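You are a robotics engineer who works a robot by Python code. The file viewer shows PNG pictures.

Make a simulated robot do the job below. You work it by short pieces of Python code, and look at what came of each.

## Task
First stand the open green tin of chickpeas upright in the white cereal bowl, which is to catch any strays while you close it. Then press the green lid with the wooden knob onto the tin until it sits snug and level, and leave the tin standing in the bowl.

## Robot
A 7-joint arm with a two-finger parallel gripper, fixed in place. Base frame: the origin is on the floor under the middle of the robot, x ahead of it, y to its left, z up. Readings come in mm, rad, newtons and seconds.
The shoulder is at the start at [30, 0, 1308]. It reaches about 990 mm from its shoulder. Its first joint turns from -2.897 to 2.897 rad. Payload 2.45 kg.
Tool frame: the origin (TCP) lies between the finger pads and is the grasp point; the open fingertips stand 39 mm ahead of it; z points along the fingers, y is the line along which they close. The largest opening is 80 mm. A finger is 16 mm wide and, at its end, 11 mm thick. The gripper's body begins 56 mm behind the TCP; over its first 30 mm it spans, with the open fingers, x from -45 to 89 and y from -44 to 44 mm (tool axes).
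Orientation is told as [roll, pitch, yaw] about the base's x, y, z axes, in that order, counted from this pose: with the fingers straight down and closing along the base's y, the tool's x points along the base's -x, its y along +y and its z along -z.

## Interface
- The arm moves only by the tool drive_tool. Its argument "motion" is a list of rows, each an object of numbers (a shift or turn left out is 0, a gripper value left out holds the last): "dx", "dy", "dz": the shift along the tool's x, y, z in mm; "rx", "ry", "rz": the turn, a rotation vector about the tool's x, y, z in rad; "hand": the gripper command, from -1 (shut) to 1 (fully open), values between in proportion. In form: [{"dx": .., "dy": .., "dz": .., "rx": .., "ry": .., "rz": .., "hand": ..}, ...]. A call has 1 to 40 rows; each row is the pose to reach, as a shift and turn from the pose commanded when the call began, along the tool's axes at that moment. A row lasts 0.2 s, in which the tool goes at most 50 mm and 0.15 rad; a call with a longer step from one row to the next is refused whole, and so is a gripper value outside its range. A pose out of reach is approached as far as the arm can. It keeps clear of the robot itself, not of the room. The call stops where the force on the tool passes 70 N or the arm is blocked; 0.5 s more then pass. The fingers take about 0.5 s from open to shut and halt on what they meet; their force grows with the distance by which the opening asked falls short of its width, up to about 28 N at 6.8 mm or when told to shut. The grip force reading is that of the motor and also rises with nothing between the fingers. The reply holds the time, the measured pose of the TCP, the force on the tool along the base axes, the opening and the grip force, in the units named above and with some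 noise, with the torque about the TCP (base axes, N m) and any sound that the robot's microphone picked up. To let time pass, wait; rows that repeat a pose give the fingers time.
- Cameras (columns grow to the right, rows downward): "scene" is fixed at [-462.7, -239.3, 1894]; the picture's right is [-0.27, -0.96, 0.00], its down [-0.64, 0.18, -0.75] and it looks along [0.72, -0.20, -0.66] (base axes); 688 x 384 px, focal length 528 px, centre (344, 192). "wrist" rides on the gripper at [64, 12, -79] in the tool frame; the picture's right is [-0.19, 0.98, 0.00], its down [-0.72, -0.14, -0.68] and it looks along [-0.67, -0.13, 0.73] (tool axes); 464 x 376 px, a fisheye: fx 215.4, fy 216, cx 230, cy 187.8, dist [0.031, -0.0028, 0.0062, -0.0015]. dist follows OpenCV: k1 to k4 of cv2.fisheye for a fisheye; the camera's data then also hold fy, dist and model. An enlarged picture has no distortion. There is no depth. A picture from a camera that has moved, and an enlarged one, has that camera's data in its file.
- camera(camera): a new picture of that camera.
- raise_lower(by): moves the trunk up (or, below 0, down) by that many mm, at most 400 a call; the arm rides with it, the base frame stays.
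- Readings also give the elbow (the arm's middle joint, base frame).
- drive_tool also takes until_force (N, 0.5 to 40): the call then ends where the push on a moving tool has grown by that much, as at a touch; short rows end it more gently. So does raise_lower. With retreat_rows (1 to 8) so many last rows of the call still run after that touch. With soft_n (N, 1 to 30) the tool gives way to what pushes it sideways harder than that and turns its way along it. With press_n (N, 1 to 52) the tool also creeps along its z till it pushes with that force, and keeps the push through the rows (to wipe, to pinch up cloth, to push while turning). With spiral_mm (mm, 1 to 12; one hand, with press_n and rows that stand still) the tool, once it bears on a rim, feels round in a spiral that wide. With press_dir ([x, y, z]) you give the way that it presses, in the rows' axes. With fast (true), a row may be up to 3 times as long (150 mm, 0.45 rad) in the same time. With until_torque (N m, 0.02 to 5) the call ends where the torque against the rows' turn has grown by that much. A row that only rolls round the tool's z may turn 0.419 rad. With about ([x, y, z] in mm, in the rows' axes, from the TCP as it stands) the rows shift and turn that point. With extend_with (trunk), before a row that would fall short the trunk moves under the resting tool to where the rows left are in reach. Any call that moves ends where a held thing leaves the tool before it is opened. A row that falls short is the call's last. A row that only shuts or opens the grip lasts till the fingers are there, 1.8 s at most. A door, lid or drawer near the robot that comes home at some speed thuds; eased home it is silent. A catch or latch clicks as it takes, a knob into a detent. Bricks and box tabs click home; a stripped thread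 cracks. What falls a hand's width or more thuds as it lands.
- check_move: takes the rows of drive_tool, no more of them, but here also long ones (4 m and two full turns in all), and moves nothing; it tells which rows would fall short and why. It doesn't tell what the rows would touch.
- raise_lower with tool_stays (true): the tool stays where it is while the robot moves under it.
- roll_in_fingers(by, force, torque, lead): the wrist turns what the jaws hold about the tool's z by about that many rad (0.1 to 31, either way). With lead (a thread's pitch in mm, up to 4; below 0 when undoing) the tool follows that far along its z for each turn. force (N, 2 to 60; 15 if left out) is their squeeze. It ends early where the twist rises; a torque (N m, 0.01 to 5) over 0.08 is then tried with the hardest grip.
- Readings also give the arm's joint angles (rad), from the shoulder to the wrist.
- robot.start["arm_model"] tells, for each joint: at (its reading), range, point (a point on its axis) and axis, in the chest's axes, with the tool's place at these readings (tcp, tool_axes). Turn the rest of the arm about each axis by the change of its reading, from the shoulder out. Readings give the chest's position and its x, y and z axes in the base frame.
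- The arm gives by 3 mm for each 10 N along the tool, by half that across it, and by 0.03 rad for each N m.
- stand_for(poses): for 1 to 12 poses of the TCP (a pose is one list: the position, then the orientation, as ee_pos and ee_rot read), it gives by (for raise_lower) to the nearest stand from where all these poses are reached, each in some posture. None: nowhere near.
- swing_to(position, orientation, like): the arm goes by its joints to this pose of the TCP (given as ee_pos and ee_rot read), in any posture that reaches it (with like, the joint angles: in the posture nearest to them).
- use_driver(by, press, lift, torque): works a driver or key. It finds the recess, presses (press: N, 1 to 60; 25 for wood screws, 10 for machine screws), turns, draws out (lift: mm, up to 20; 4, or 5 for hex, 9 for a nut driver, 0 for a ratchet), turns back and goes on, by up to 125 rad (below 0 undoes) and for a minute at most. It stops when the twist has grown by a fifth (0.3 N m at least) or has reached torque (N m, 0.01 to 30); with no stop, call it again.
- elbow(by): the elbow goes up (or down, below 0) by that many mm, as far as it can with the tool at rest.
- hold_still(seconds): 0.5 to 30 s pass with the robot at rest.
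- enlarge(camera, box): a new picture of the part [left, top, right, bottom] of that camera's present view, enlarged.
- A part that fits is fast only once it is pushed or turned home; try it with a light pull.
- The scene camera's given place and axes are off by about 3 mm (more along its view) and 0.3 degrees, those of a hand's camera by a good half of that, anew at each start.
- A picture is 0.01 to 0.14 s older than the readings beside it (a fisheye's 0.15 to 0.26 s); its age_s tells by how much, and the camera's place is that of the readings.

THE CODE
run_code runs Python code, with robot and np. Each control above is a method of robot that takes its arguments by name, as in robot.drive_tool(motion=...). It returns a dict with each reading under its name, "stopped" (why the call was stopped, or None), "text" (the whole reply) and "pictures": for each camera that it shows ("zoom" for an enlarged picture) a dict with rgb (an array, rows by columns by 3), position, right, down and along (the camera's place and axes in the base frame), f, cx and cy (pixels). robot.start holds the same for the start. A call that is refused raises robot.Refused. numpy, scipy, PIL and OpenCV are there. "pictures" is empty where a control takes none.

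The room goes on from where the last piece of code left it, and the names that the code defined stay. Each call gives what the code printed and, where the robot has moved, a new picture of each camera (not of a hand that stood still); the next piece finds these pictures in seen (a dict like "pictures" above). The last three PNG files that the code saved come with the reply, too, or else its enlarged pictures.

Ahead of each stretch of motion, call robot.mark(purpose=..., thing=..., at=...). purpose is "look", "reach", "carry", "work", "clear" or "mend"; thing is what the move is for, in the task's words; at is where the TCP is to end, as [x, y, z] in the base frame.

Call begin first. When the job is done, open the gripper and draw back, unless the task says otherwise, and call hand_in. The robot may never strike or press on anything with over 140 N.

Request:
begin()

```text
The code runs in /workdir/runs/start0.
time: 0.0
ee_pos: [515.8, -287.7, 1209.7]
ee_rot: [-0.001, -0.001, 0.003]
wrist_force: [0.5, -0.3, -0.4]
ft_torque: [0.01, 0.02, -0.01]
opening: 80.1
grasp_force: 0.1
joint angles: [0.641, 0.581, 0.147, 1.7, -0.105, 0.869, -0.45]
elbow: [237.3, -145.7, 1630.0]
trunk travel left (down, up): [-336.0, 204.0]
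chest position: [0.7, -1.1, 1307.6]
chest axes: [[1.0, -0.0003, -0.0003], [0.0003, 1.0, 0.0001], [0.0003, -0.0001, 1.0]]
at 0 s; pictures: scene, wrist
```

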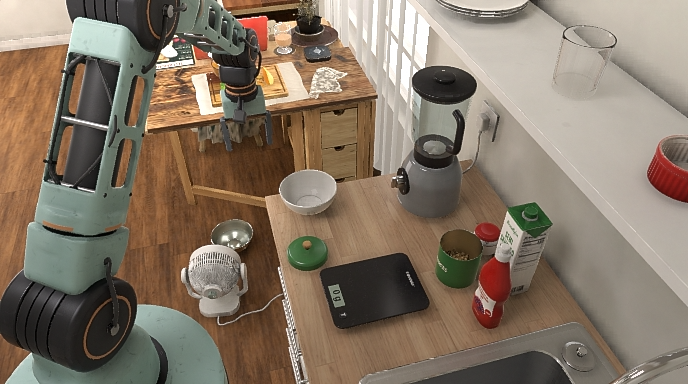

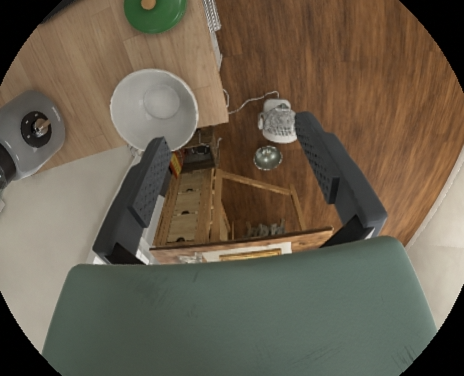

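```python
from PIL import Image
import cv2
S=robot.start
print(S.keys())
print(S['arm_model'])
for k,p in S['pictures'].items():
    print(k,{a:b for a,b in p.items() if a!='rgb'})
z1=robot.enlarge(camera='scene',box=[410,190,560,340])
z2=robot.enlarge(camera='scene',box=[255,160,375,280])
z3=robot.enlarge(camera='scene',box=[240,40,640,384])
for z in (z1,z2,z3):
    p=z['pictures']['zoom'];print(p['rgb'].shape,{a:b for a,b in p.items() if a!='rgb'})
```

```text
dict_keys(['stopped', 'text', 'time', 'ee_pos', 'ee_rot', 'wrist_force', 'ft_torque', 'opening', 'grasp_force', 'joint angles', 'elbow', 'trunk travel left (down, up)', 'chest position', 'chest axes', 'pictures', 'arm_model'])
{'at': [0.64088, 0.5805, 0.14661, 1.6996, -0.10507, 0.86917, -0.44977], 'range': [[-2.86234, 2.86234], [-1.46608, 2.05949], [-2.56563, 2.56563], [0.03491, 2.56563], [-2.86234, 2.86234], [-2.00713, 2.00713], [-3.00197, 3.00197]], 'point': [[29.6, 0.1, -172.8], [29.6, 0.1, 0.3], [83.0, -39.8, 102.1], [237.5, -147.8, 318.1], [340.9, -202.4, 270.8], [516.1, -287.0, 106.6], [516.1, -287.0, 36.6]], 'axis': [[0.0003, -0.0001, -1.0], [0.5979, 0.8016, 0.0001], [0.4393, -0.3278, 0.8364], [0.4935, 0.8661, 0.0802], [0.688, -0.3323, -0.6451], [0.435, 0.9004, 0.0001], [0.0005, -0.0001, -1.0]], 'slides': [False, False, False, False, False, False, False], 'tcp': [516.2, -287.0, -97.1], 'tool_axes': [[-1.0, 0.0003, -0.0005], [0.0003, 1.0, -0.0001], [0.0005, -0.0001, -1.0]]}
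scene {'position': array([-462.7, -239.3, 1894. ]), 'right': array([-0.272 , -0.9623,  0.    ]), 'down': array([-0.6392,  0.1807, -0.7475]), 'along': array([ 0.7193, -0.2033, -0.6643]), 'f': 527.5, 'cx': 344.0, 'cy': 192.0, 'age_s': 0.086}
wrist {'position': array([ 453.4, -275.6, 1289.4]), 'right': array([ 1.951e-01,  9.808e-01, -3.000e-04]), 'down': array([ 0.7179, -0.1426,  0.6814]), 'along': array([ 0.6682, -0.1333, -0.7319]), 'f': 215.4, 'cx': 230.0, 'cy': 187.8, 'fy': 216.0, 'dist': array([ 0.031 , -0.0028,  0.0062, -0.0015]), 'model': 'fisheye', 'age_s': 0.235}
(384, 688, 3) {'position': array([-462.7, -239.3, 1894. ]), 'right': array([-0.272 , -0.9623,  0.    ]), 'down': array([-0.6392,  0.1807, -0.7475]), 'along': array([ 0.7193, -0.2033, -0.6643]), 'f': 1350.4, 'cx': -17.0, 'cy': 5.1, 'age_s': 0.086}
(384, 688, 3) {'position': array([-462.7, -239.3, 1894. ]), 'right': array([-0.272 , -0.9623,  0.    ]), 'down': array([-0.6392,  0.1807, -0.7475]), 'along': array([ 0.7193, -0.2033, -0.6643]), 'f': 1688.1, 'cx': 436.8, 'cy': 102.4, 'age_s': 0.086}
(384, 688, 3) {'position': array([-462.7, -239.3, 1894. ]), 'right': array([-0.272 , -0.9623,  0.    ]), 'down': array([-0.6392,  0.1807, -0.7475]), 'along': array([ 0.7193, -0.2033, -0.6643]), 'f': 588.9, 'cx': 304.0, 'cy': 169.7, 'age_s': 0.086}
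at 0 s; pictures: 002_zoom.png, 003_zoom.png, 004_zoom.png
```

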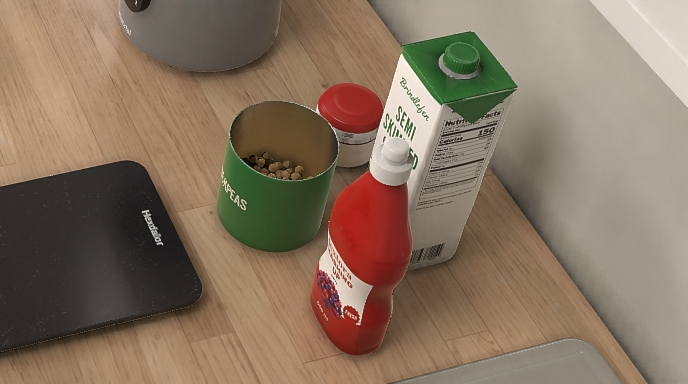

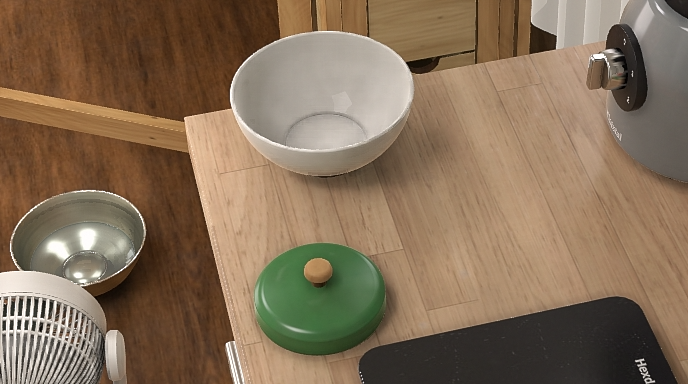

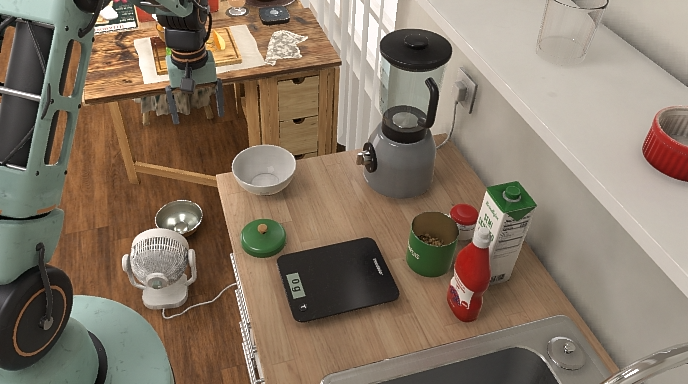

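```python
def zoom(cam,box):
    return robot.enlarge(camera=cam,box=box)['pictures']['zoom']
def ray(p,u,v):
    if p.get('model')=='fisheye':
        K=np.array([[p['f'],0,p['cx']],[0,p['fy'],p['cy']],[0,0,1.]])
        x,y=cv2.fisheye.undistortPoints(np.array([[[u,v]]],float),K,np.array(p['dist'],float))[0,0]
    else:
        x=(u-p['cx'])/p['f'];y=(v-p['cy'])/p.get('fy',p['f'])
    d=x*p['right']+y*p['down']+p['along']
    return np.array(p['position'],float),d/np.linalg.norm(d)
def onz(p,u,v,z):
    o,d=ray(p,u,v);return o+d*(z-o[2])/d[2]
def proj(p,P):
    P=np.atleast_2d(P)-p['position']
    c=np.stack([P@p['right'],P@p['down'],P@p['along']],1)
    if p.get('model')=='fisheye':
        r=np.hypot(c[:,0],c[:,1]);t=np.arctan2(r,c[:,2]);k=p['dist']
        td=t*(1+k[0]*t**2+k[1]*t**4+k[2]*t**6+k[3]*t**8)
        return np.stack([p['cx']+p['f']*td*c[:,0]/r,p['cy']+p['fy']*td*c[:,1]/r],1)
    return np.stack([p['cx']+p['f']*c[:,0]/c[:,2],p['cy']+p.get('fy',p['f'])*c[:,1]/c[:,2]],1)
def tri(*rs):
    A=np.zeros((3,3));b=np.zeros(3)
    for o,d in rs:
        M=np.eye(3)-np.outer(d,d);A+=M;b+=M@o
    X=np.linalg.solve(A,b)
    return X,[float(np.linalg.norm(np.cross(X-o,d))) for o,d in rs]
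def info(p): print(p['rgb'].shape,{a:b for a,b in p.items() if a!='rgb'})
w1=zoom('wrist',[95,0,245,165]);info(w1)
w2=zoom('wrist',[110,0,200,45]);info(w2)
zt=zoom('scene',[425,220,495,295]);info(zt)
```

```text
(464, 464, 3) {'position': array([ 453.4, -275.6, 1289.4]), 'right': array([ 1.951e-01,  9.808e-01, -3.000e-04]), 'down': array([ 0.7179, -0.1426,  0.6814]), 'along': array([ 0.6682, -0.1333, -0.7319]), 'f': 368.3, 'cx': 396.3, 'cy': 502.9, 'age_s': 0.235}
(464, 464, 3) {'position': array([ 453.4, -275.6, 1289.4]), 'right': array([ 1.951e-01,  9.808e-01, -3.000e-04]), 'down': array([ 0.7179, -0.1426,  0.6814]), 'along': array([ 0.6682, -0.1333, -0.7319]), 'f': 684.7, 'cx': 574.7, 'cy': 944.0, 'age_s': 0.235}
(384, 688, 3) {'position': array([-462.7, -239.3, 1894. ]), 'right': array([-0.272 , -0.9623,  0.    ]), 'down': array([-0.6392,  0.1807, -0.7475]), 'along': array([ 0.7193, -0.2033, -0.6643]), 'f': 2700.9, 'cx': -249.9, 'cy': -143.4, 'age_s': 0.086}
at 0 s; pictures: 005_zoom.png, 006_zoom.png, 007_zoom.png
```

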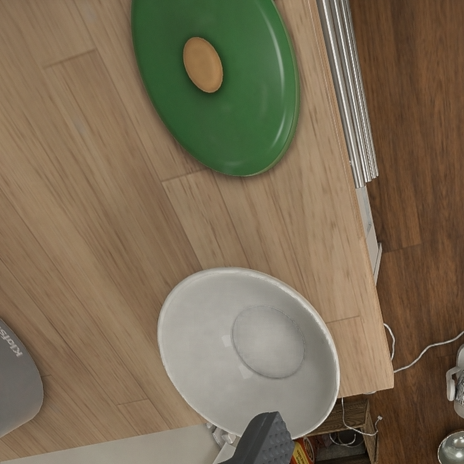

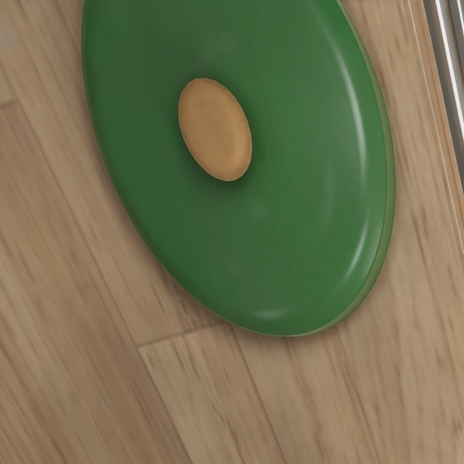

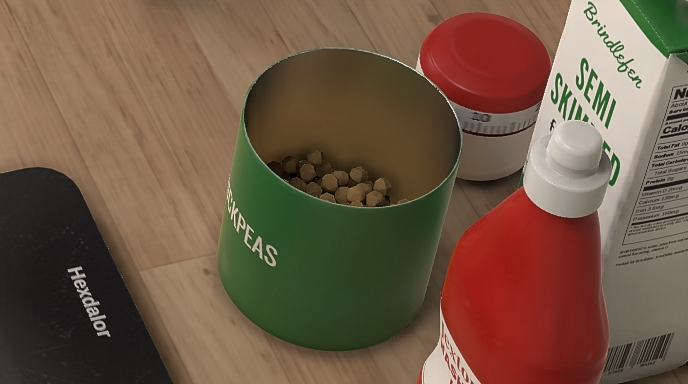

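```python
zb=z2['pictures']['zoom']
sc=S['pictures']['scene'];wr0=S['pictures']['wrist']
print('corner',tri(ray(zb,185,117),ray(w1,393,388)))
print('knob',tri(ray(zb,318,268),ray(w1,203,65)))
print('plank',tri(ray(zb,402,250),ray(w1,162,181)))
print('plank2',tri(ray(zb,219,173),ray(w1,359,316)))
print('bowl in',tri(ray(zb,326,137),ray(w1,268,342)))
zl=zoom('scene',[280,228,336,276]);info(zl)
zbo=zoom('scene',[272,162,342,222]);info(zbo)
```

```text
corner (array([ 623.27484462, -318.06814682,  927.65572446]), [5.061109910791845, 5.061109910791842])
knob (array([ 392.10518391, -383.5723351 ,  958.76490827]), [5.166996731334861, 5.16699673133491])
plank (array([ 430.95074451, -459.04289818,  916.03950677]), [5.081689954640874, 5.08168995464078])
plank2 (array([ 549.92385689, -334.42106987,  925.04941094]), [4.593376364677152, 4.593376364677097])
bowl in (array([ 554.49609077, -425.08451205,  934.83002545]), [7.016430777273385, 7.0164307772733405])
(384, 688, 3) {'position': array([-462.7, -239.3, 1894. ]), 'right': array([-0.272 , -0.9623,  0.    ]), 'down': array([-0.6392,  0.1807, -0.7475]), 'along': array([ 0.7193, -0.2033, -0.6643]), 'f': 4220.1, 'cx': 632.0, 'cy': -288.0, 'age_s': 0.086}
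(384, 688, 3) {'position': array([-462.7, -239.3, 1894. ]), 'right': array([-0.272 , -0.9623,  0.    ]), 'down': array([-0.6392,  0.1807, -0.7475]), 'along': array([ 0.7193, -0.2033, -0.6643]), 'f': 3376.1, 'cx': 580.8, 'cy': 192.0, 'age_s': 0.086}
at 0 s; pictures: 008_zoom.png, 009_zoom.png
```

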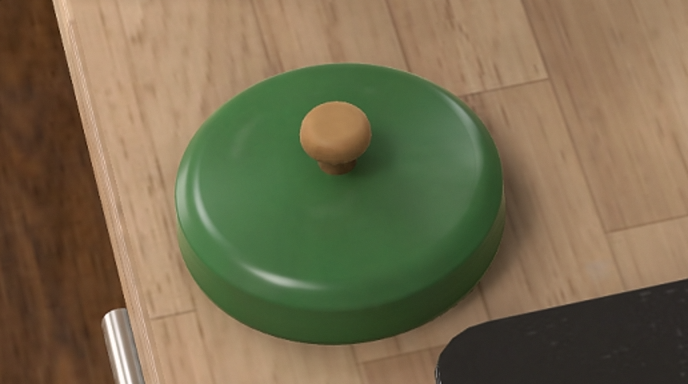

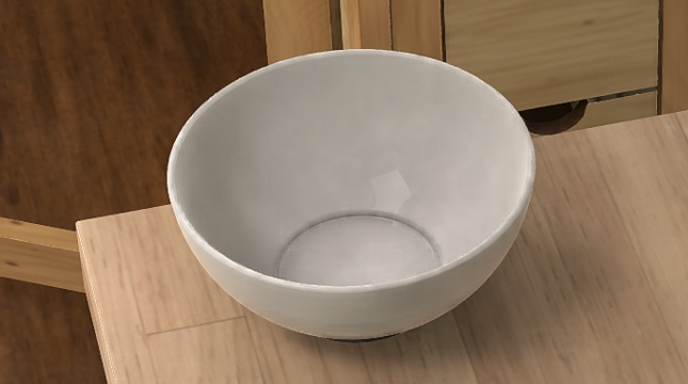

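```python
from scipy.optimize import least_squares
def fitc(p,pts,z):
    P=np.array([onz(p,u,v,z)[:2] for u,v in pts])
    r=least_squares(lambda q:np.hypot(*(P-q[:2]).T)-q[2],[*P.mean(0),50])
    return r.x.round(1),np.abs(r.fun).max().round(2)
tin_rim=[(244,112),(260,76),(300,52),(330,48),(380,54),(420,73),(450,103),(462,143),(448,180),(410,203),(375,208),(330,202),(290,184),(258,153)]
tin_base=[(219,265),(228,297),(255,325),(290,343),(335,351),(380,343),(410,324)]
for z in (915,920,925): print('base',z,fitc(zt,tin_base,z))
for z in (1000,1010,1020,1030,1040): print('rim',z,fitc(zt,tin_rim,z))
bowl_rim=[(167,175),(185,123),(230,83),(290,57),(360,49),(430,57),(490,84),(525,122),(536,160),(520,210),(480,252),(420,279),(350,289),(280,283),(220,260),(183,222)]
bowl_rim_w=[(158,330),(166,296),(190,274),(225,267),(270,276),(305,299),(331,336),(340,375),(332,410),(312,431),(210,420),(180,392),(163,360)]
for z in (970,980,990,1000):print('bowl',z,fitc(zbo,bowl_rim,z),fitc(w1,bowl_rim_w,z))
lid_base=[(181,245),(210,297),(260,331),(330,345),(400,334),(460,302),(498,250)]
lid_w=[(131,20),(137,65),(158,115),(190,155),(220,172),(245,176),(275,165),(294,135),(298,95),(292,50),(276,5)]
for z in (915,920,925,935):print('lid',z,fitc(zl,lid_base,z),fitc(w1,lid_w,z))
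z1p=z1['pictures']['zoom']
for n,(u,v) in dict(bottlebase=(348,325),cartonbl=(410,270),cartonbr=(455,258),jar=(347,148),scalefr=(203,300),scalebr=(135,165),blender=(200,35),wall=(560,260),wall2=(385,20)).items(): print(n,onz(z1p,u,v,920).round())
for z in (1080,1100,1120,1140,1160):
    print(z,'bottle top',onz(z1p,396,148,z).round(),'carton',onz(z1p,440,104,z).round(),onz(z1p,518,87,z).round(),onz(z1p,402,46,z).round())
```

```text
base 915 (array([ 246.5, -715.8,   47.5]), np.float64(0.54))
base 920 (array([ 242.9, -713.3,   47.3]), np.float64(0.53))
base 925 (array([ 239.3, -710.9,   47. ]), np.float64(0.53))
rim 1000 (array([ 257.3, -723.6,   48.4]), np.float64(0.54))
rim 1010 (array([ 249.3, -718.2,   47.9]), np.float64(0.53))
rim 1020 (array([ 241.2, -712.8,   47.3]), np.float64(0.53))
rim 1030 (array([ 233.2, -707.4,   46.8]), np.float64(0.52))
rim 1040 (array([ 225.1, -701.9,   46.3]), np.float64(0.52))
bowl 970 (array([ 580.4, -435.2,   76.4]), np.float64(0.8)) (array([ 560.3, -426. ,   76.9]), np.float64(0.87))
bowl 980 (array([ 569.1, -433.1,   75.5]), np.float64(0.79)) (array([ 556.9, -421.3,   74.5]), np.float64(0.84))
bowl 990 (array([ 557.8, -431. ,   74.7]), np.float64(0.78)) (array([ 553.6, -416.6,   72.1]), np.float64(0.81))
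bowl 1000 (array([ 546.6, -428.9,   73.9]), np.float64(0.77)) (array([ 550.2, -411.9,   69.7]), np.float64(0.78))
lid 915 (array([ 395.7, -389.3,   49.8]), np.float64(0.28)) (array([ 388.5, -383.5,   52.3]), np.float64(1.22))
lid 920 (array([ 391.3, -388.6,   49.6]), np.float64(0.28)) (array([ 389.4, -382.1,   51.6]), np.float64(1.2))
lid 925 (array([ 386.9, -387.8,   49.3]), np.float64(0.28)) (array([ 390.3, -380.7,   50.9]), np.float64(1.19))
lid 935 (array([ 378.1, -386.3,   48.8]), np.float64(0.27)) (array([ 392. , -377.8,   49.5]), np.float64(1.15))
bottlebase [ 110. -726.  920.]
cartonbl [ 147. -806.  920.]
cartonbr [ 148. -852.  920.]
jar [ 295. -820.  920.]
scalefr [ 167. -617.  920.]
scalebr [ 330. -615.  920.]
blender [ 484. -746.  920.]
wall [ 121. -941.  920.]
wall2 [ 452. -946.  920.]
1080 bottle top [ 160. -763. 1080.] carton [ 194. -823. 1080.] [ 194. -897. 1080.] [ 267. -828. 1080.]
1100 bottle top [ 144. -750. 1100.] carton [ 178. -809. 1100.] [ 178. -881. 1100.] [ 249. -813. 1100.]
1120 bottle top [ 129. -737. 1120.] carton [ 162. -794. 1120.] [ 162. -865. 1120.] [ 231. -799. 1120.]
1140 bottle top [ 114. -725. 1140.] carton [ 146. -780. 1140.] [ 146. -849. 1140.] [ 213. -784. 1140.]
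1160 bottle top [  99. -712. 1160.] carton [ 130. -766. 1160.] [ 130. -833. 1160.] [ 195. -770. 1160.]
at 0 s; pictures: none, as the robot has not moved
```

```python
def ony(p,u,v,y):
    o,d=ray(p,u,v);return o+d*(y-o[1])/d[1]
print('shelf back',ony(sc,535,3,-945),ony(sc,688,115,-945))
zs=ony(sc,688,115,-945)[2]
print('shelf front',onz(sc,415,0,zs),onz(sc,688,278,zs))
# fill level
o,d=ray(zt,318,152)
for z in (940,950,960,970): 
    P=o+d*(z-o[2])/d[2];print(z,np.hypot(P[0]-243,P[1]+713.3))
for z in (1150,1200,1250): print('blender top',z,onz(sc,443,80,z).round(),'handle',onz(sc,460,118,z).round())
zg=zoom('scene',[195,60,295,160])
print(robot.stand_for(poses=[[268,-668,1010,0,0,-0.52],[580,-380,1030,0,0,-0.52],[390,-383,980,0,0,-0.52],[555,-421,1120,0,0,-0.52]]))
```

```text
shelf back [ 510.12892428 -945.         1440.14360616] [  60.24154617 -945.         1436.94936192]
shelf front [ 603.93388358 -703.77352133 1436.94936192] [-208.23097846 -705.1989677  1436.94936192]
940 55.09800957688028
950 45.89186077792195
960 36.821912922090334
970 28.020739035213015
blender top 1150 [ 720. -861. 1150.] handle [ 534. -825. 1150.]
blender top 1200 [ 641. -819. 1200.] handle [ 467. -785. 1200.]
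blender top 1250 [ 561. -777. 1250.] handle [ 400. -746. 1250.]
{'stopped': None, 'text': 'by: 0.0', 'by': 0.0, 'pictures': {}}
at 0 s; pictures: scene, wrist, 010_zoom.png
```

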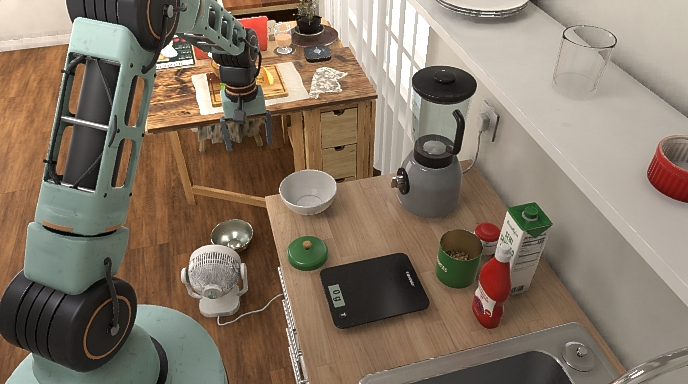

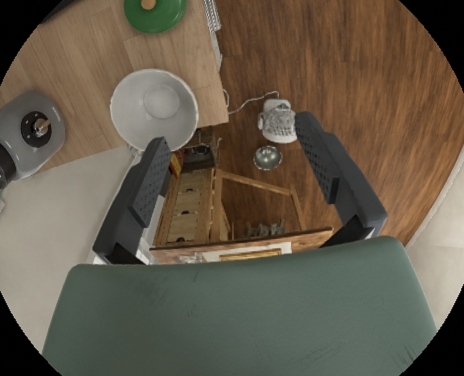

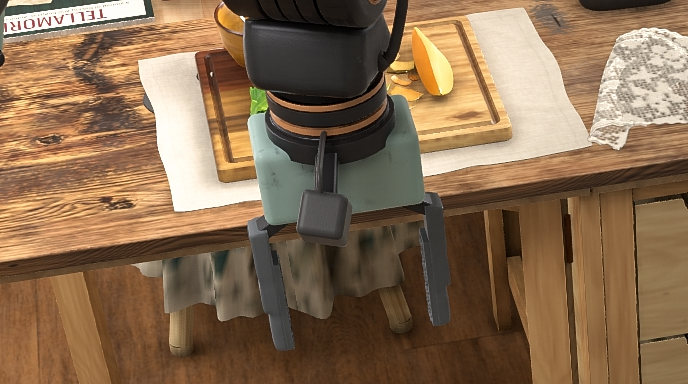

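```python
from scipy.spatial.transform import Rotation as Rot, Slerp
R0=np.diag([-1.,1,-1])
def Rm(rpy): return Rot.from_euler('xyz',rpy).as_matrix()@R0
def T2B(r,pt): return np.array(r['ee_pos'])+np.atleast_2d(pt)@Rm(r['ee_rot']).T
print(proj(zg,T2B(S,[[0,40,39],[0,51,39],[0,-40,39],[0,-51,39],[0,0,0],[64,12,-79]])).round())
print(proj(wr0,T2B(S,[[8,40,39],[-8,40,39],[8,-40,39],[-8,-40,39],[0,0,0]])).round())
cmd=dict(p=np.array([516.0,-287.7,1210.]),R=Rm([0,0,0.001]),h=1.0)
def hand(mm): return float(np.clip(mm/40-1,-1,1))
def mkrows(poses):
    rows=[]
    for p,R,h in poses:
        d=cmd['R'].T@(np.array(p)-cmd['p']);rv=Rot.from_matrix(cmd['R'].T@R).as_rotvec()
        rows.append(dict(dx=float(d[0]),dy=float(d[1]),dz=float(d[2]),rx=float(rv[0]),ry=float(rv[1]),rz=float(rv[2]),hand=float(h)))
    return rows
def path(ctrl,R1=None,h1=None,n=10):
    # Bezier through control points, eased
    from math import comb
    C=np.array([cmd['p']]+[np.array(c,float) for c in ctrl]);k=len(C)-1
    R1=cmd['R'] if R1 is None else R1;h1=cmd['h'] if h1 is None else h1
    ts=np.linspace(0,1,400);B=sum(comb(k,i)*((1-ts)**(k-i)*ts**i)[:,None]*C[i] for i in range(k+1))
    L=np.r_[0,np.cumsum(np.linalg.norm(np.diff(B,axis=0),axis=1))]
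    sl=Slerp([0,1],Rot.from_matrix([cmd['R'],R1]));out=[]
    for i in range(1,n+1):
        t=i/n;s=t*t*(3-2*t)
        p=np.array([np.interp(s*L[-1],L,B[:,j]) for j in range(3)])
        out.append((p,sl(s).as_matrix(),cmd['h']+(h1-cmd['h'])*s))
    return out
log=[]
def go(poses,**kw):
    r=robot.drive_tool(motion=mkrows(poses),**kw)
    cmd['p'],cmd['R'],cmd['h']=np.array(poses[-1][0]),poses[-1][1],poses[-1][2]
    log.append(r);print(r['text']);print('stopped',r['stopped'],'cmd',cmd['p'].round(1))
    return r
yaw=-0.52
P1=path([[330,-520,1190],[266,-665,1100]],Rm([0,0,yaw]),hand(40),n=16)
print(robot.check_move(motion=mkrows(P1))['text'])
print(max(np.linalg.norm(a[0]-b[0]) for a,b in zip(P1,P1[1:])))
```

```text
[[284. 360.]
 [265. 363.]
 [419. 337.]
 [437. 334.]
 [343. 294.]
 [319. 244.]]
[[294. 110.]
 [295. 133.]
 [166. 134.]
 [175. 154.]
 [231. 171.]]
every row is in reach
43.88680686281922
at 0 s; pictures: scene, wrist
```

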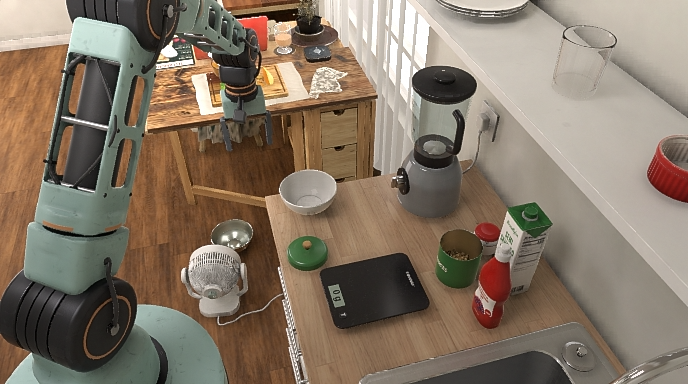

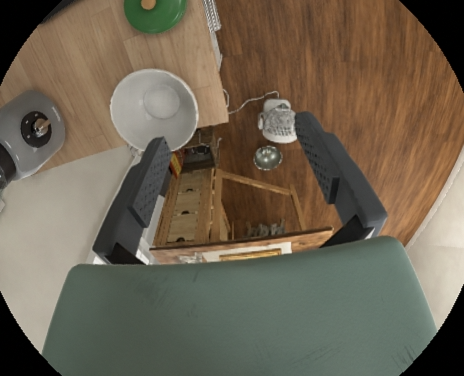

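```python
robot.mark(purpose='reach',thing='open green tin of chickpeas',at=[266,-665,1015])
r1=go(P1)
```

```text
time: 4.3
ee_pos: [267.4, -663.5, 1100.4]
ee_rot: [0.007, -0.004, -0.521]
wrist_force: [-0.9, 0.0, 0.2]
ft_torque: [-0.02, -0.01, 0.02]
opening: 40.9
grasp_force: 0.3
joint angles: [1.218, 1.045, -0.021, 1.107, 0.028, 0.99, -0.721]
elbow: [158.7, -351.2, 1478.9]
joints allow a turn about the tool's z of: [4.189, -2.618]
trunk travel left (down, up): [-336.0, 204.0]
chest position: [0.3, -1.3, 1307.6]
chest axes: [[1.0, 0.0003, -0.0002], [-0.0003, 1.0, 0.0002], [0.0002, -0.0002, 1.0]]
stopped None cmd [ 266. -665. 1100.]
at 4 s; pictures: scene, wrist
```

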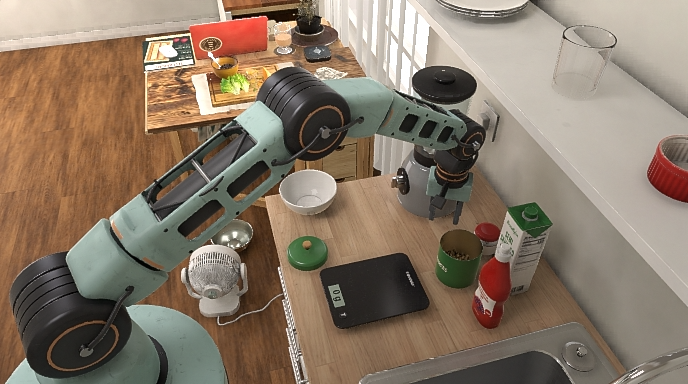

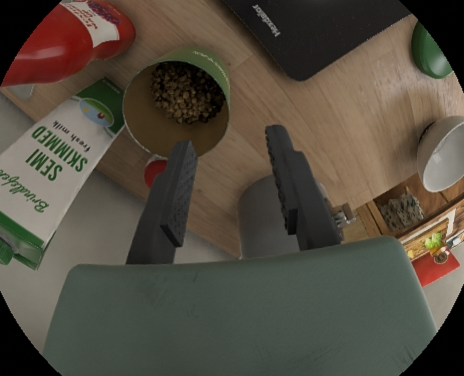

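```python
c1=robot.camera(camera='wrist');print(c1['text'])
wr1=c1['pictures']['wrist'];info(wr1)
Image.fromarray(wr1['rgb']).resize((464*3,376*3),Image.LANCZOS).save('a.png')
wt=zoom('wrist',[115,40,245,175]);info(wt)
zg1=zoom('scene',[410,165,500,265]);info(zg1)
Image.fromarray(wt['rgb']).resize((928,928),Image.LANCZOS).save('b.png')
Image.fromarray(zg1['rgb']).resize((688*2,384*2),Image.LANCZOS).save('c.png')
```

```text
taken
(376, 464, 3) {'position': array([ 218.6, -623. , 1179.5]), 'right': array([0.6564, 0.7544, 0.0061]), 'down': array([ 0.5479, -0.4822,  0.6835]), 'along': array([ 0.5186, -0.4453, -0.7299]), 'f': 215.4, 'cx': 230.0, 'cy': 187.8, 'fy': 216.0, 'dist': array([ 0.031 , -0.0028,  0.0062, -0.0015]), 'model': 'fisheye', 'age_s': 0.243}
(464, 464, 3) {'position': array([ 218.6, -623. , 1179.5]), 'right': array([0.6564, 0.7544, 0.0061]), 'down': array([ 0.5479, -0.4822,  0.6835]), 'along': array([ 0.5186, -0.4453, -0.7299]), 'f': 555.2, 'cx': 403.0, 'cy': 496.9, 'age_s': 0.243}
(384, 688, 3) {'position': array([-462.7, -239.3, 1894. ]), 'right': array([-0.272 , -0.9623,  0.    ]), 'down': array([-0.6392,  0.1807, -0.7475]), 'along': array([ 0.7193, -0.2033, -0.6643]), 'f': 2025.7, 'cx': -82.2, 'cy': 103.7, 'age_s': 0.061}
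at 4 s; pictures: a.png, b.png, c.png
```

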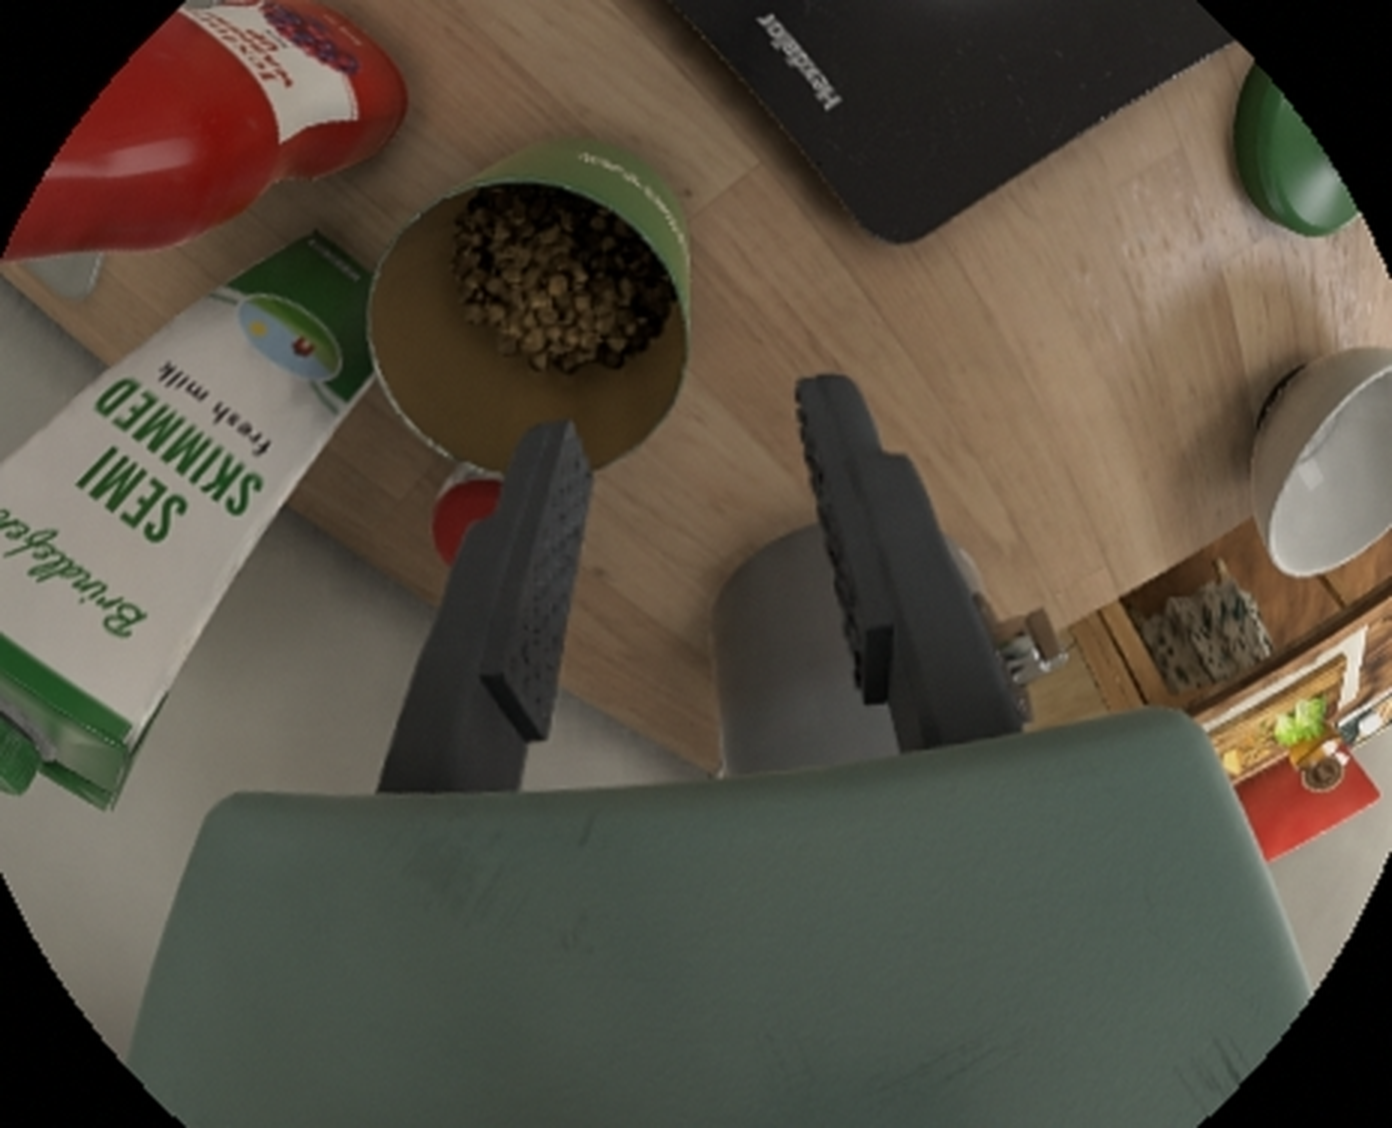

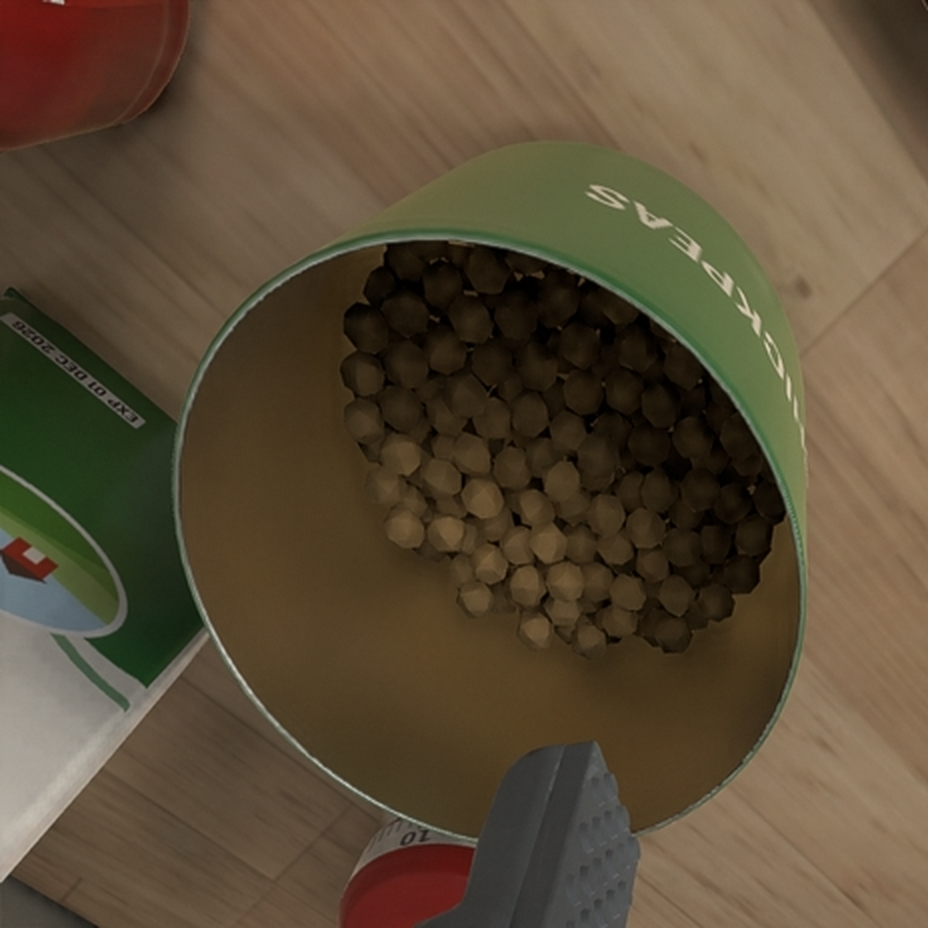

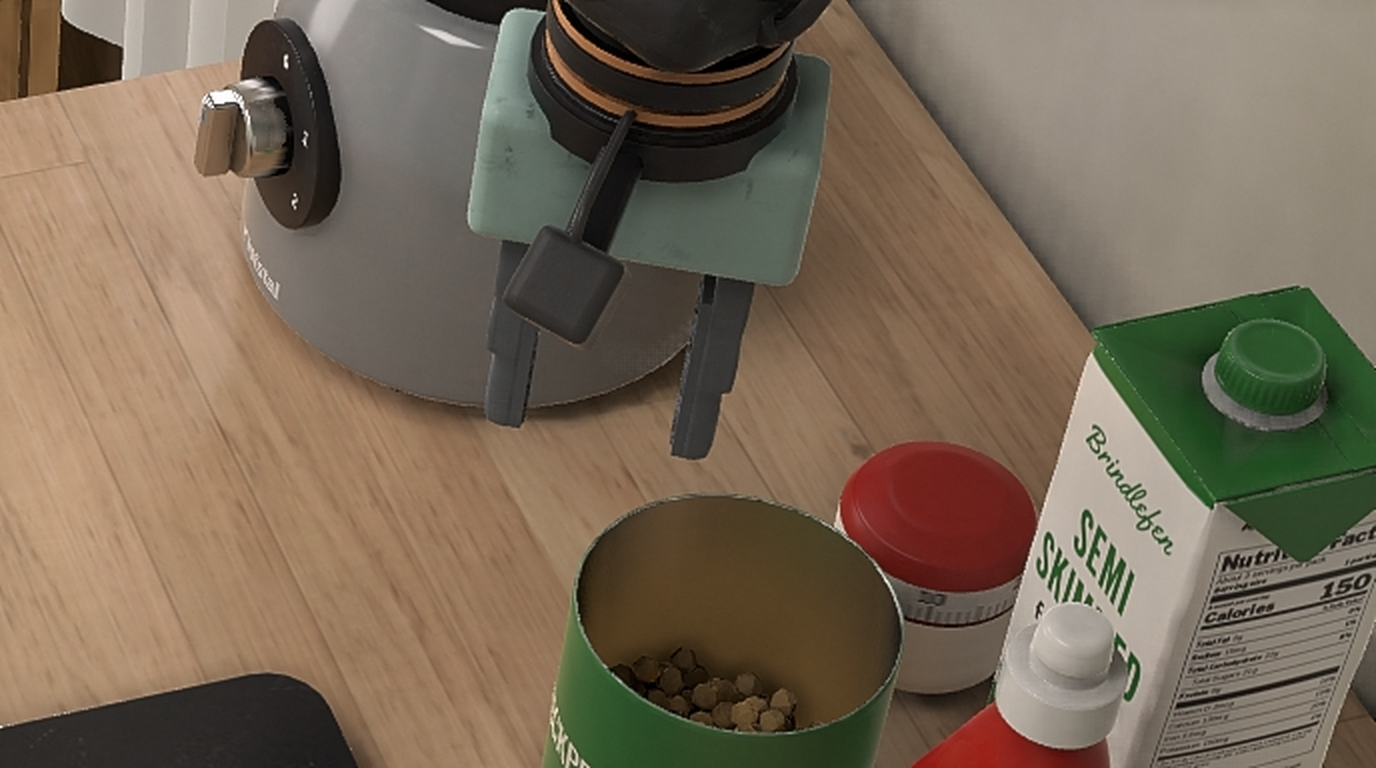

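```python
def corr(p,e):
    q=dict(p);A=np.stack([p['right'],p['down'],p['along']],1)
    q['position']=np.array(p['position'])+A@e[:3]
    B=A@Rot.from_rotvec(e[3:]).as_matrix()
    q['right'],q['down'],q['along']=B.T
    return q
def circres(p,pts,c,R,n=None):
    a=np.linspace(0,2*np.pi,361)
    if n is None: e1,e2=np.array([1.,0,0]),np.array([0,1.,0])
    else:
        n=np.array(n,float);n/=np.linalg.norm(n);e1=np.cross([0,1.,0],n);e1/=np.linalg.norm(e1);e2=np.cross(n,e1)
    U=proj(p,np.array(c)+R*(np.cos(a)[:,None]*e1+np.sin(a)[:,None]*e2))
    out=[]
    M=(U[1:]+U[:-1])/2
    for pt in np.array(pts,float):
        i=np.argmin(np.linalg.norm(M-pt,axis=1));t=U[i+1]-U[i];t/=np.linalg.norm(t);d=pt-U[i]
        out.append(t[0]*d[1]-t[1]*d[0])
    return np.array(out)/p['f']
tin_rim_w=np.array([(173,480),(186,390),(225,322),(290,266),(360,238),(430,232),(520,246),(610,285),(690,345),(755,430),(795,520),(806,600),(795,680),(760,750),(700,806),(650,831),(440,834),(370,803),(300,752),(240,682),(195,595)])/2
pts_counter=[[(zb,185,117),(w1,393,388)],[(zb,402,250),(w1,162,181),(zl,548,78)],[(zb,219,173),(w1,359,316),(zbo,146,335)],[(zt,139,270),(wr1,757/3,163/3)]]
sig=0.002
def cam(p,q): return corr(p,q[0:6] if p['position'][2]>1800 else q[6:12])
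def res(q):
    zc=q[12];tin=q[13:17];bw=q[17:21];ld=q[21:24];kn=q[24];ztip=q[25];zrear=q[26];hw=q[27]
    r=[q[0:3]/[3,3,5],q[3:6]/0.005,q[6:9]/[1.7,1.7,2.5],q[9:12]/0.003]
    r.append(circres(cam(zt,q),tin_rim,[tin[0],tin[1],tin[3]],tin[2])/0.001)
    r.append(circres(cam(zt,q),tin_base,[tin[0],tin[1],zc+1],tin[2])/0.001)
    r.append(circres(cam(wt,q),tin_rim_w,[tin[0],tin[1],tin[3]],tin[2])/0.004)
    r.append(circres(cam(zbo,q),bowl_rim,[bw[0],bw[1],bw[3]],bw[2])/0.001)
    r.append(circres(cam(w1,q),bowl_rim_w,[bw[0],bw[1],bw[3]],bw[2])/0.005)
    r.append(circres(cam(zl,q),lid_base,[ld[0],ld[1],zc],ld[2])/0.001)
    r.append(circres(cam(w1,q),lid_w[5:],[ld[0],ld[1],zc],ld[2])/0.008)
    for p,u,v,s in [(zl,336,130,0.0007),(w1,203,65,0.004)]:
        r.append((proj(cam(p,q),[ld[0],ld[1],kn])[0]-[u,v])/p['f']/s)
    for i,obs in enumerate(pts_counter):
        X=[*q[28+2*i:30+2*i],zc]
        for p,u,v in obs: r.append((proj(cam(p,q),X)[0]-[u,v])/p['f']/(0.001 if p['position'][2]>1800 else 0.005))
    o=20.45
    for pt,uv in [([hw,-o,ztip],(570,421)),([hw,o,ztip],(797,380)),([hw,-o,zrear],(500,672)),([-hw,-o,zrear],(545,738)),([hw,o,zrear],(866,628)),([-hw,o,zrear],(866,703))]:
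        r.append((proj(cam(wr1,q),T2B(r1,pt))[0]-np.array(uv)/3)/215/0.01)
    for rr,p,pt,uv in [(r1,zg1,[hw,o,ztip],(521/2,427/2)),(r1,zg1,[hw,-o,ztip],(671/2,456/2)),(S,zg,[hw,40,39],(294,349)),(S,zg,[hw,-40,39],(432,325))]:
        r.append((proj(cam(p,q),T2B(rr,pt))[0]-uv)/p['f']/0.002)
    return np.concatenate(r)
q0=np.r_[np.zeros(12),915,243,-705,47.3,1015,555,-421,74.5,985,390,-383,50,955,45,-15,8,623,-318,431,-459,550,-334,230,-635]
sol=least_squares(res,q0,x_scale='jac');q=sol.x
sd=np.sqrt(np.diag(np.linalg.inv(sol.jac.T@sol.jac)))
np.set_printoptions(suppress=True,precision=3,linewidth=150)
print(q[:12]);print(q[12:28]);print(sd[12:28]);print(sol.fun.round(1))
for z in (1000,1005,1010,1015,1020):print(z,fitc(wt,tin_rim_w,z))
```

```text
[-1.236  1.435  4.896 -0.005 -0.006 -0.006  1.078  0.294  2.216  0.    -0.001 -0.001]
[ 909.806  245.061 -706.914   47.646 1009.406  558.96  -421.599   74.693  978.517  391.805 -380.796   49.847  949.157   23.252  -33.631    7.094]
[2.145 0.932 1.023 0.383 2.118 1.597 0.995 0.41  2.082 1.275 0.907 0.576 2.148 2.171 1.65  0.602]
[-0.4  0.5  1.  -1.1 -1.1 -1.1  0.6  0.2  0.9  0.1 -0.4 -0.3 -0.3 -0.5 -0.2 -0.4 -0.1 -0.2 -0.3 -0.4  0.2  0.2 -0.  -0.1 -0.3 -0.6 -0.6  0.3  0.1
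 -0.2 -0.3 -0.4  0.1 -0.5  0.3  0.3  0.5  0.6  0.1 -0.1 -0.3 -0.1 -0.4  0.1  0.2  0.5  0.5  0.3  0.1  0.5  0.4  0.2 -0.4 -0.7  0.  -0.  -0.2 -0.
 -0.3  0.1  0.4  0.5  0.5 -0.2  0.1 -0.2 -0.6 -0.3  0.2 -0.4 -0.4  0.3  0.1 -0.5  0.4  0.8  0.3 -0.1  0.  -0.  -0.5 -0.2 -0.3  0.  -0.1  0.2  0.2
  0.1  0.1 -0.1  0.3  0.2  0.  -0.7 -0.6  0.2  0.2  0.1 -0.3  0.1  0.1 -0.3  0.1 -0.3  0.4 -0.4  0.1 -0.1 -0.3  0.3  0.3  0.2  0.5 -0.2  0.1 -0.4
  0.6  0.   0.6 -0.2  0.3 -0.4  0.2 -0.1  0.7  0.1  0.4 -0.1 -0.   0.1 -0.2  0.1  0.5 -0.2 -0.1 -0.5  0.9  0.3  0.6  0.8]
1000 (array([ 245. , -711.8,   50.8]), np.float64(0.59))
1005 (array([ 244.3, -709.3,   49.4]), np.float64(0.58))
1010 (array([ 243.6, -706.9,   47.9]), np.float64(0.56))
1015 (array([ 242.8, -704.4,   46.5]), np.float64(0.54))
1020 (array([ 242.1, -701.9,   45.1]), np.float64(0.53))
at 4 s; pictures: none, as the robot has not moved
```

```python
im=Image.fromarray(wr0['rgb']).resize((464*3,376*3),Image.LANCZOS);a=np.array(im)
for z in (39,30,20,0,-20):
    for y in (40,-40):
        for x in (7,-7):
            u,v=proj(cam(wr0,q),T2B(S,[x,y,z]))[0]*3
            cv2.circle(a,(int(u),int(v)),3,(255,0,0) if x>0 else (0,255,255),-1)
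            if x>0: cv2.putText(a,str(z),(int(u)+5,int(v)),0,0.5,(255,255,0))
Image.fromarray(a[250:850,200:1250]).save('a.png')
```

```text
at 4 s; pictures: a.png
```

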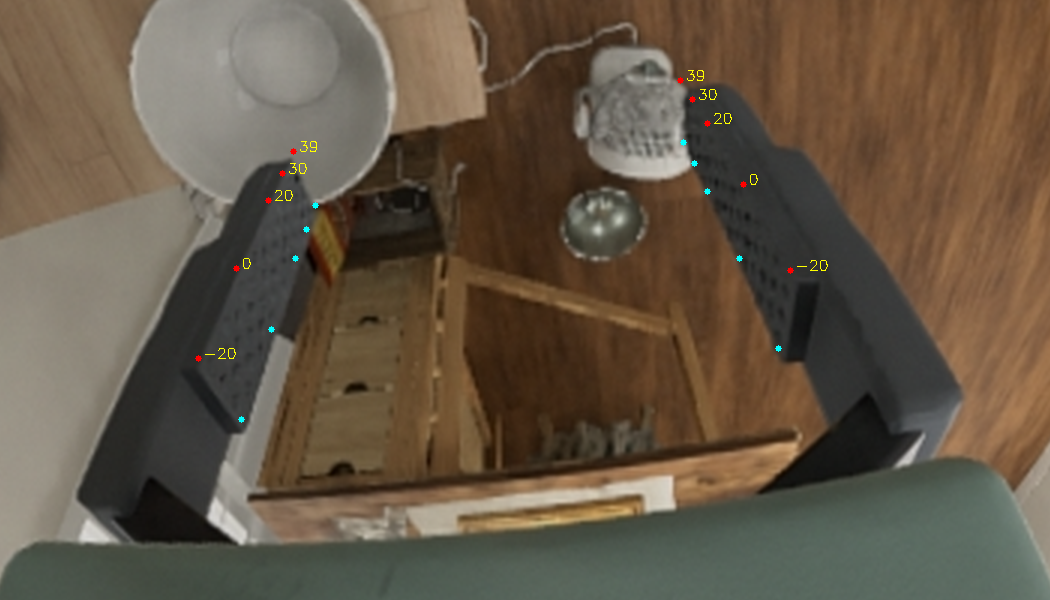

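```python
robot.mark(purpose='reach',thing='open green tin of chickpeas',at=[267.5,-666.5,990])
r2=go(path([[267.3,-666.7,990]],None,hand(28),n=7))
wt2=zoom('wrist',[40,90,260,300]);info(wt2)
wr2=robot.camera(camera='wrist')['pictures']['wrist']
a=np.array(Image.fromarray(wr2['rgb']).resize((464*3,376*3),Image.LANCZOS))
def drawc(a,p,c,R,s,col=(255,0,0)):
    t=np.linspace(0,2*np.pi,60)
    for u,v in (proj(p,np.array(c)+R*np.stack([np.cos(t),np.sin(t),0*t],1)))*s: cv2.circle(a,(int(u),int(v)),2,col,-1)
drawc(a,cam(wr2,q),[q[13],q[14],q[16]],q[15],3)
Image.fromarray(a).save('a.png')
```

```text
time: 6.9
ee_pos: [269.3, -666.3, 989.9]
ee_rot: [-0.001, 0.001, -0.524]
wrist_force: [0.2, 0.1, 0.3]
ft_torque: [-0.01, 0.0, 0.0]
opening: 27.4
grasp_force: 0.0
joint angles: [1.215, 1.229, -0.023, 1.045, 0.028, 0.866, -0.717]
elbow: [165.9, -374.6, 1409.7]
joints allow a turn about the tool's z of: [4.189, -2.618]
trunk travel left (down, up): [-336.0, 204.0]
chest position: [0.5, -1.3, 1307.6]
chest axes: [[1.0, 0.0001, -0.0002], [-0.0001, 1.0, 0.0002], [0.0002, -0.0002, 1.0]]
stopped None cmd [ 267.3 -666.7  990. ]
(464, 464, 3) {'position': array([ 219.6, -621.7, 1068.9]), 'right': array([ 0.657,  0.753, -0.002]), 'down': array([ 0.552, -0.479,  0.682]), 'along': array([ 0.513, -0.45 , -0.731]), 'f': 315.6, 'cx': 415.7, 'cy': 212.8, 'age_s': 0.252}
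at 7 s; pictures: scene, wrist, a.png
```

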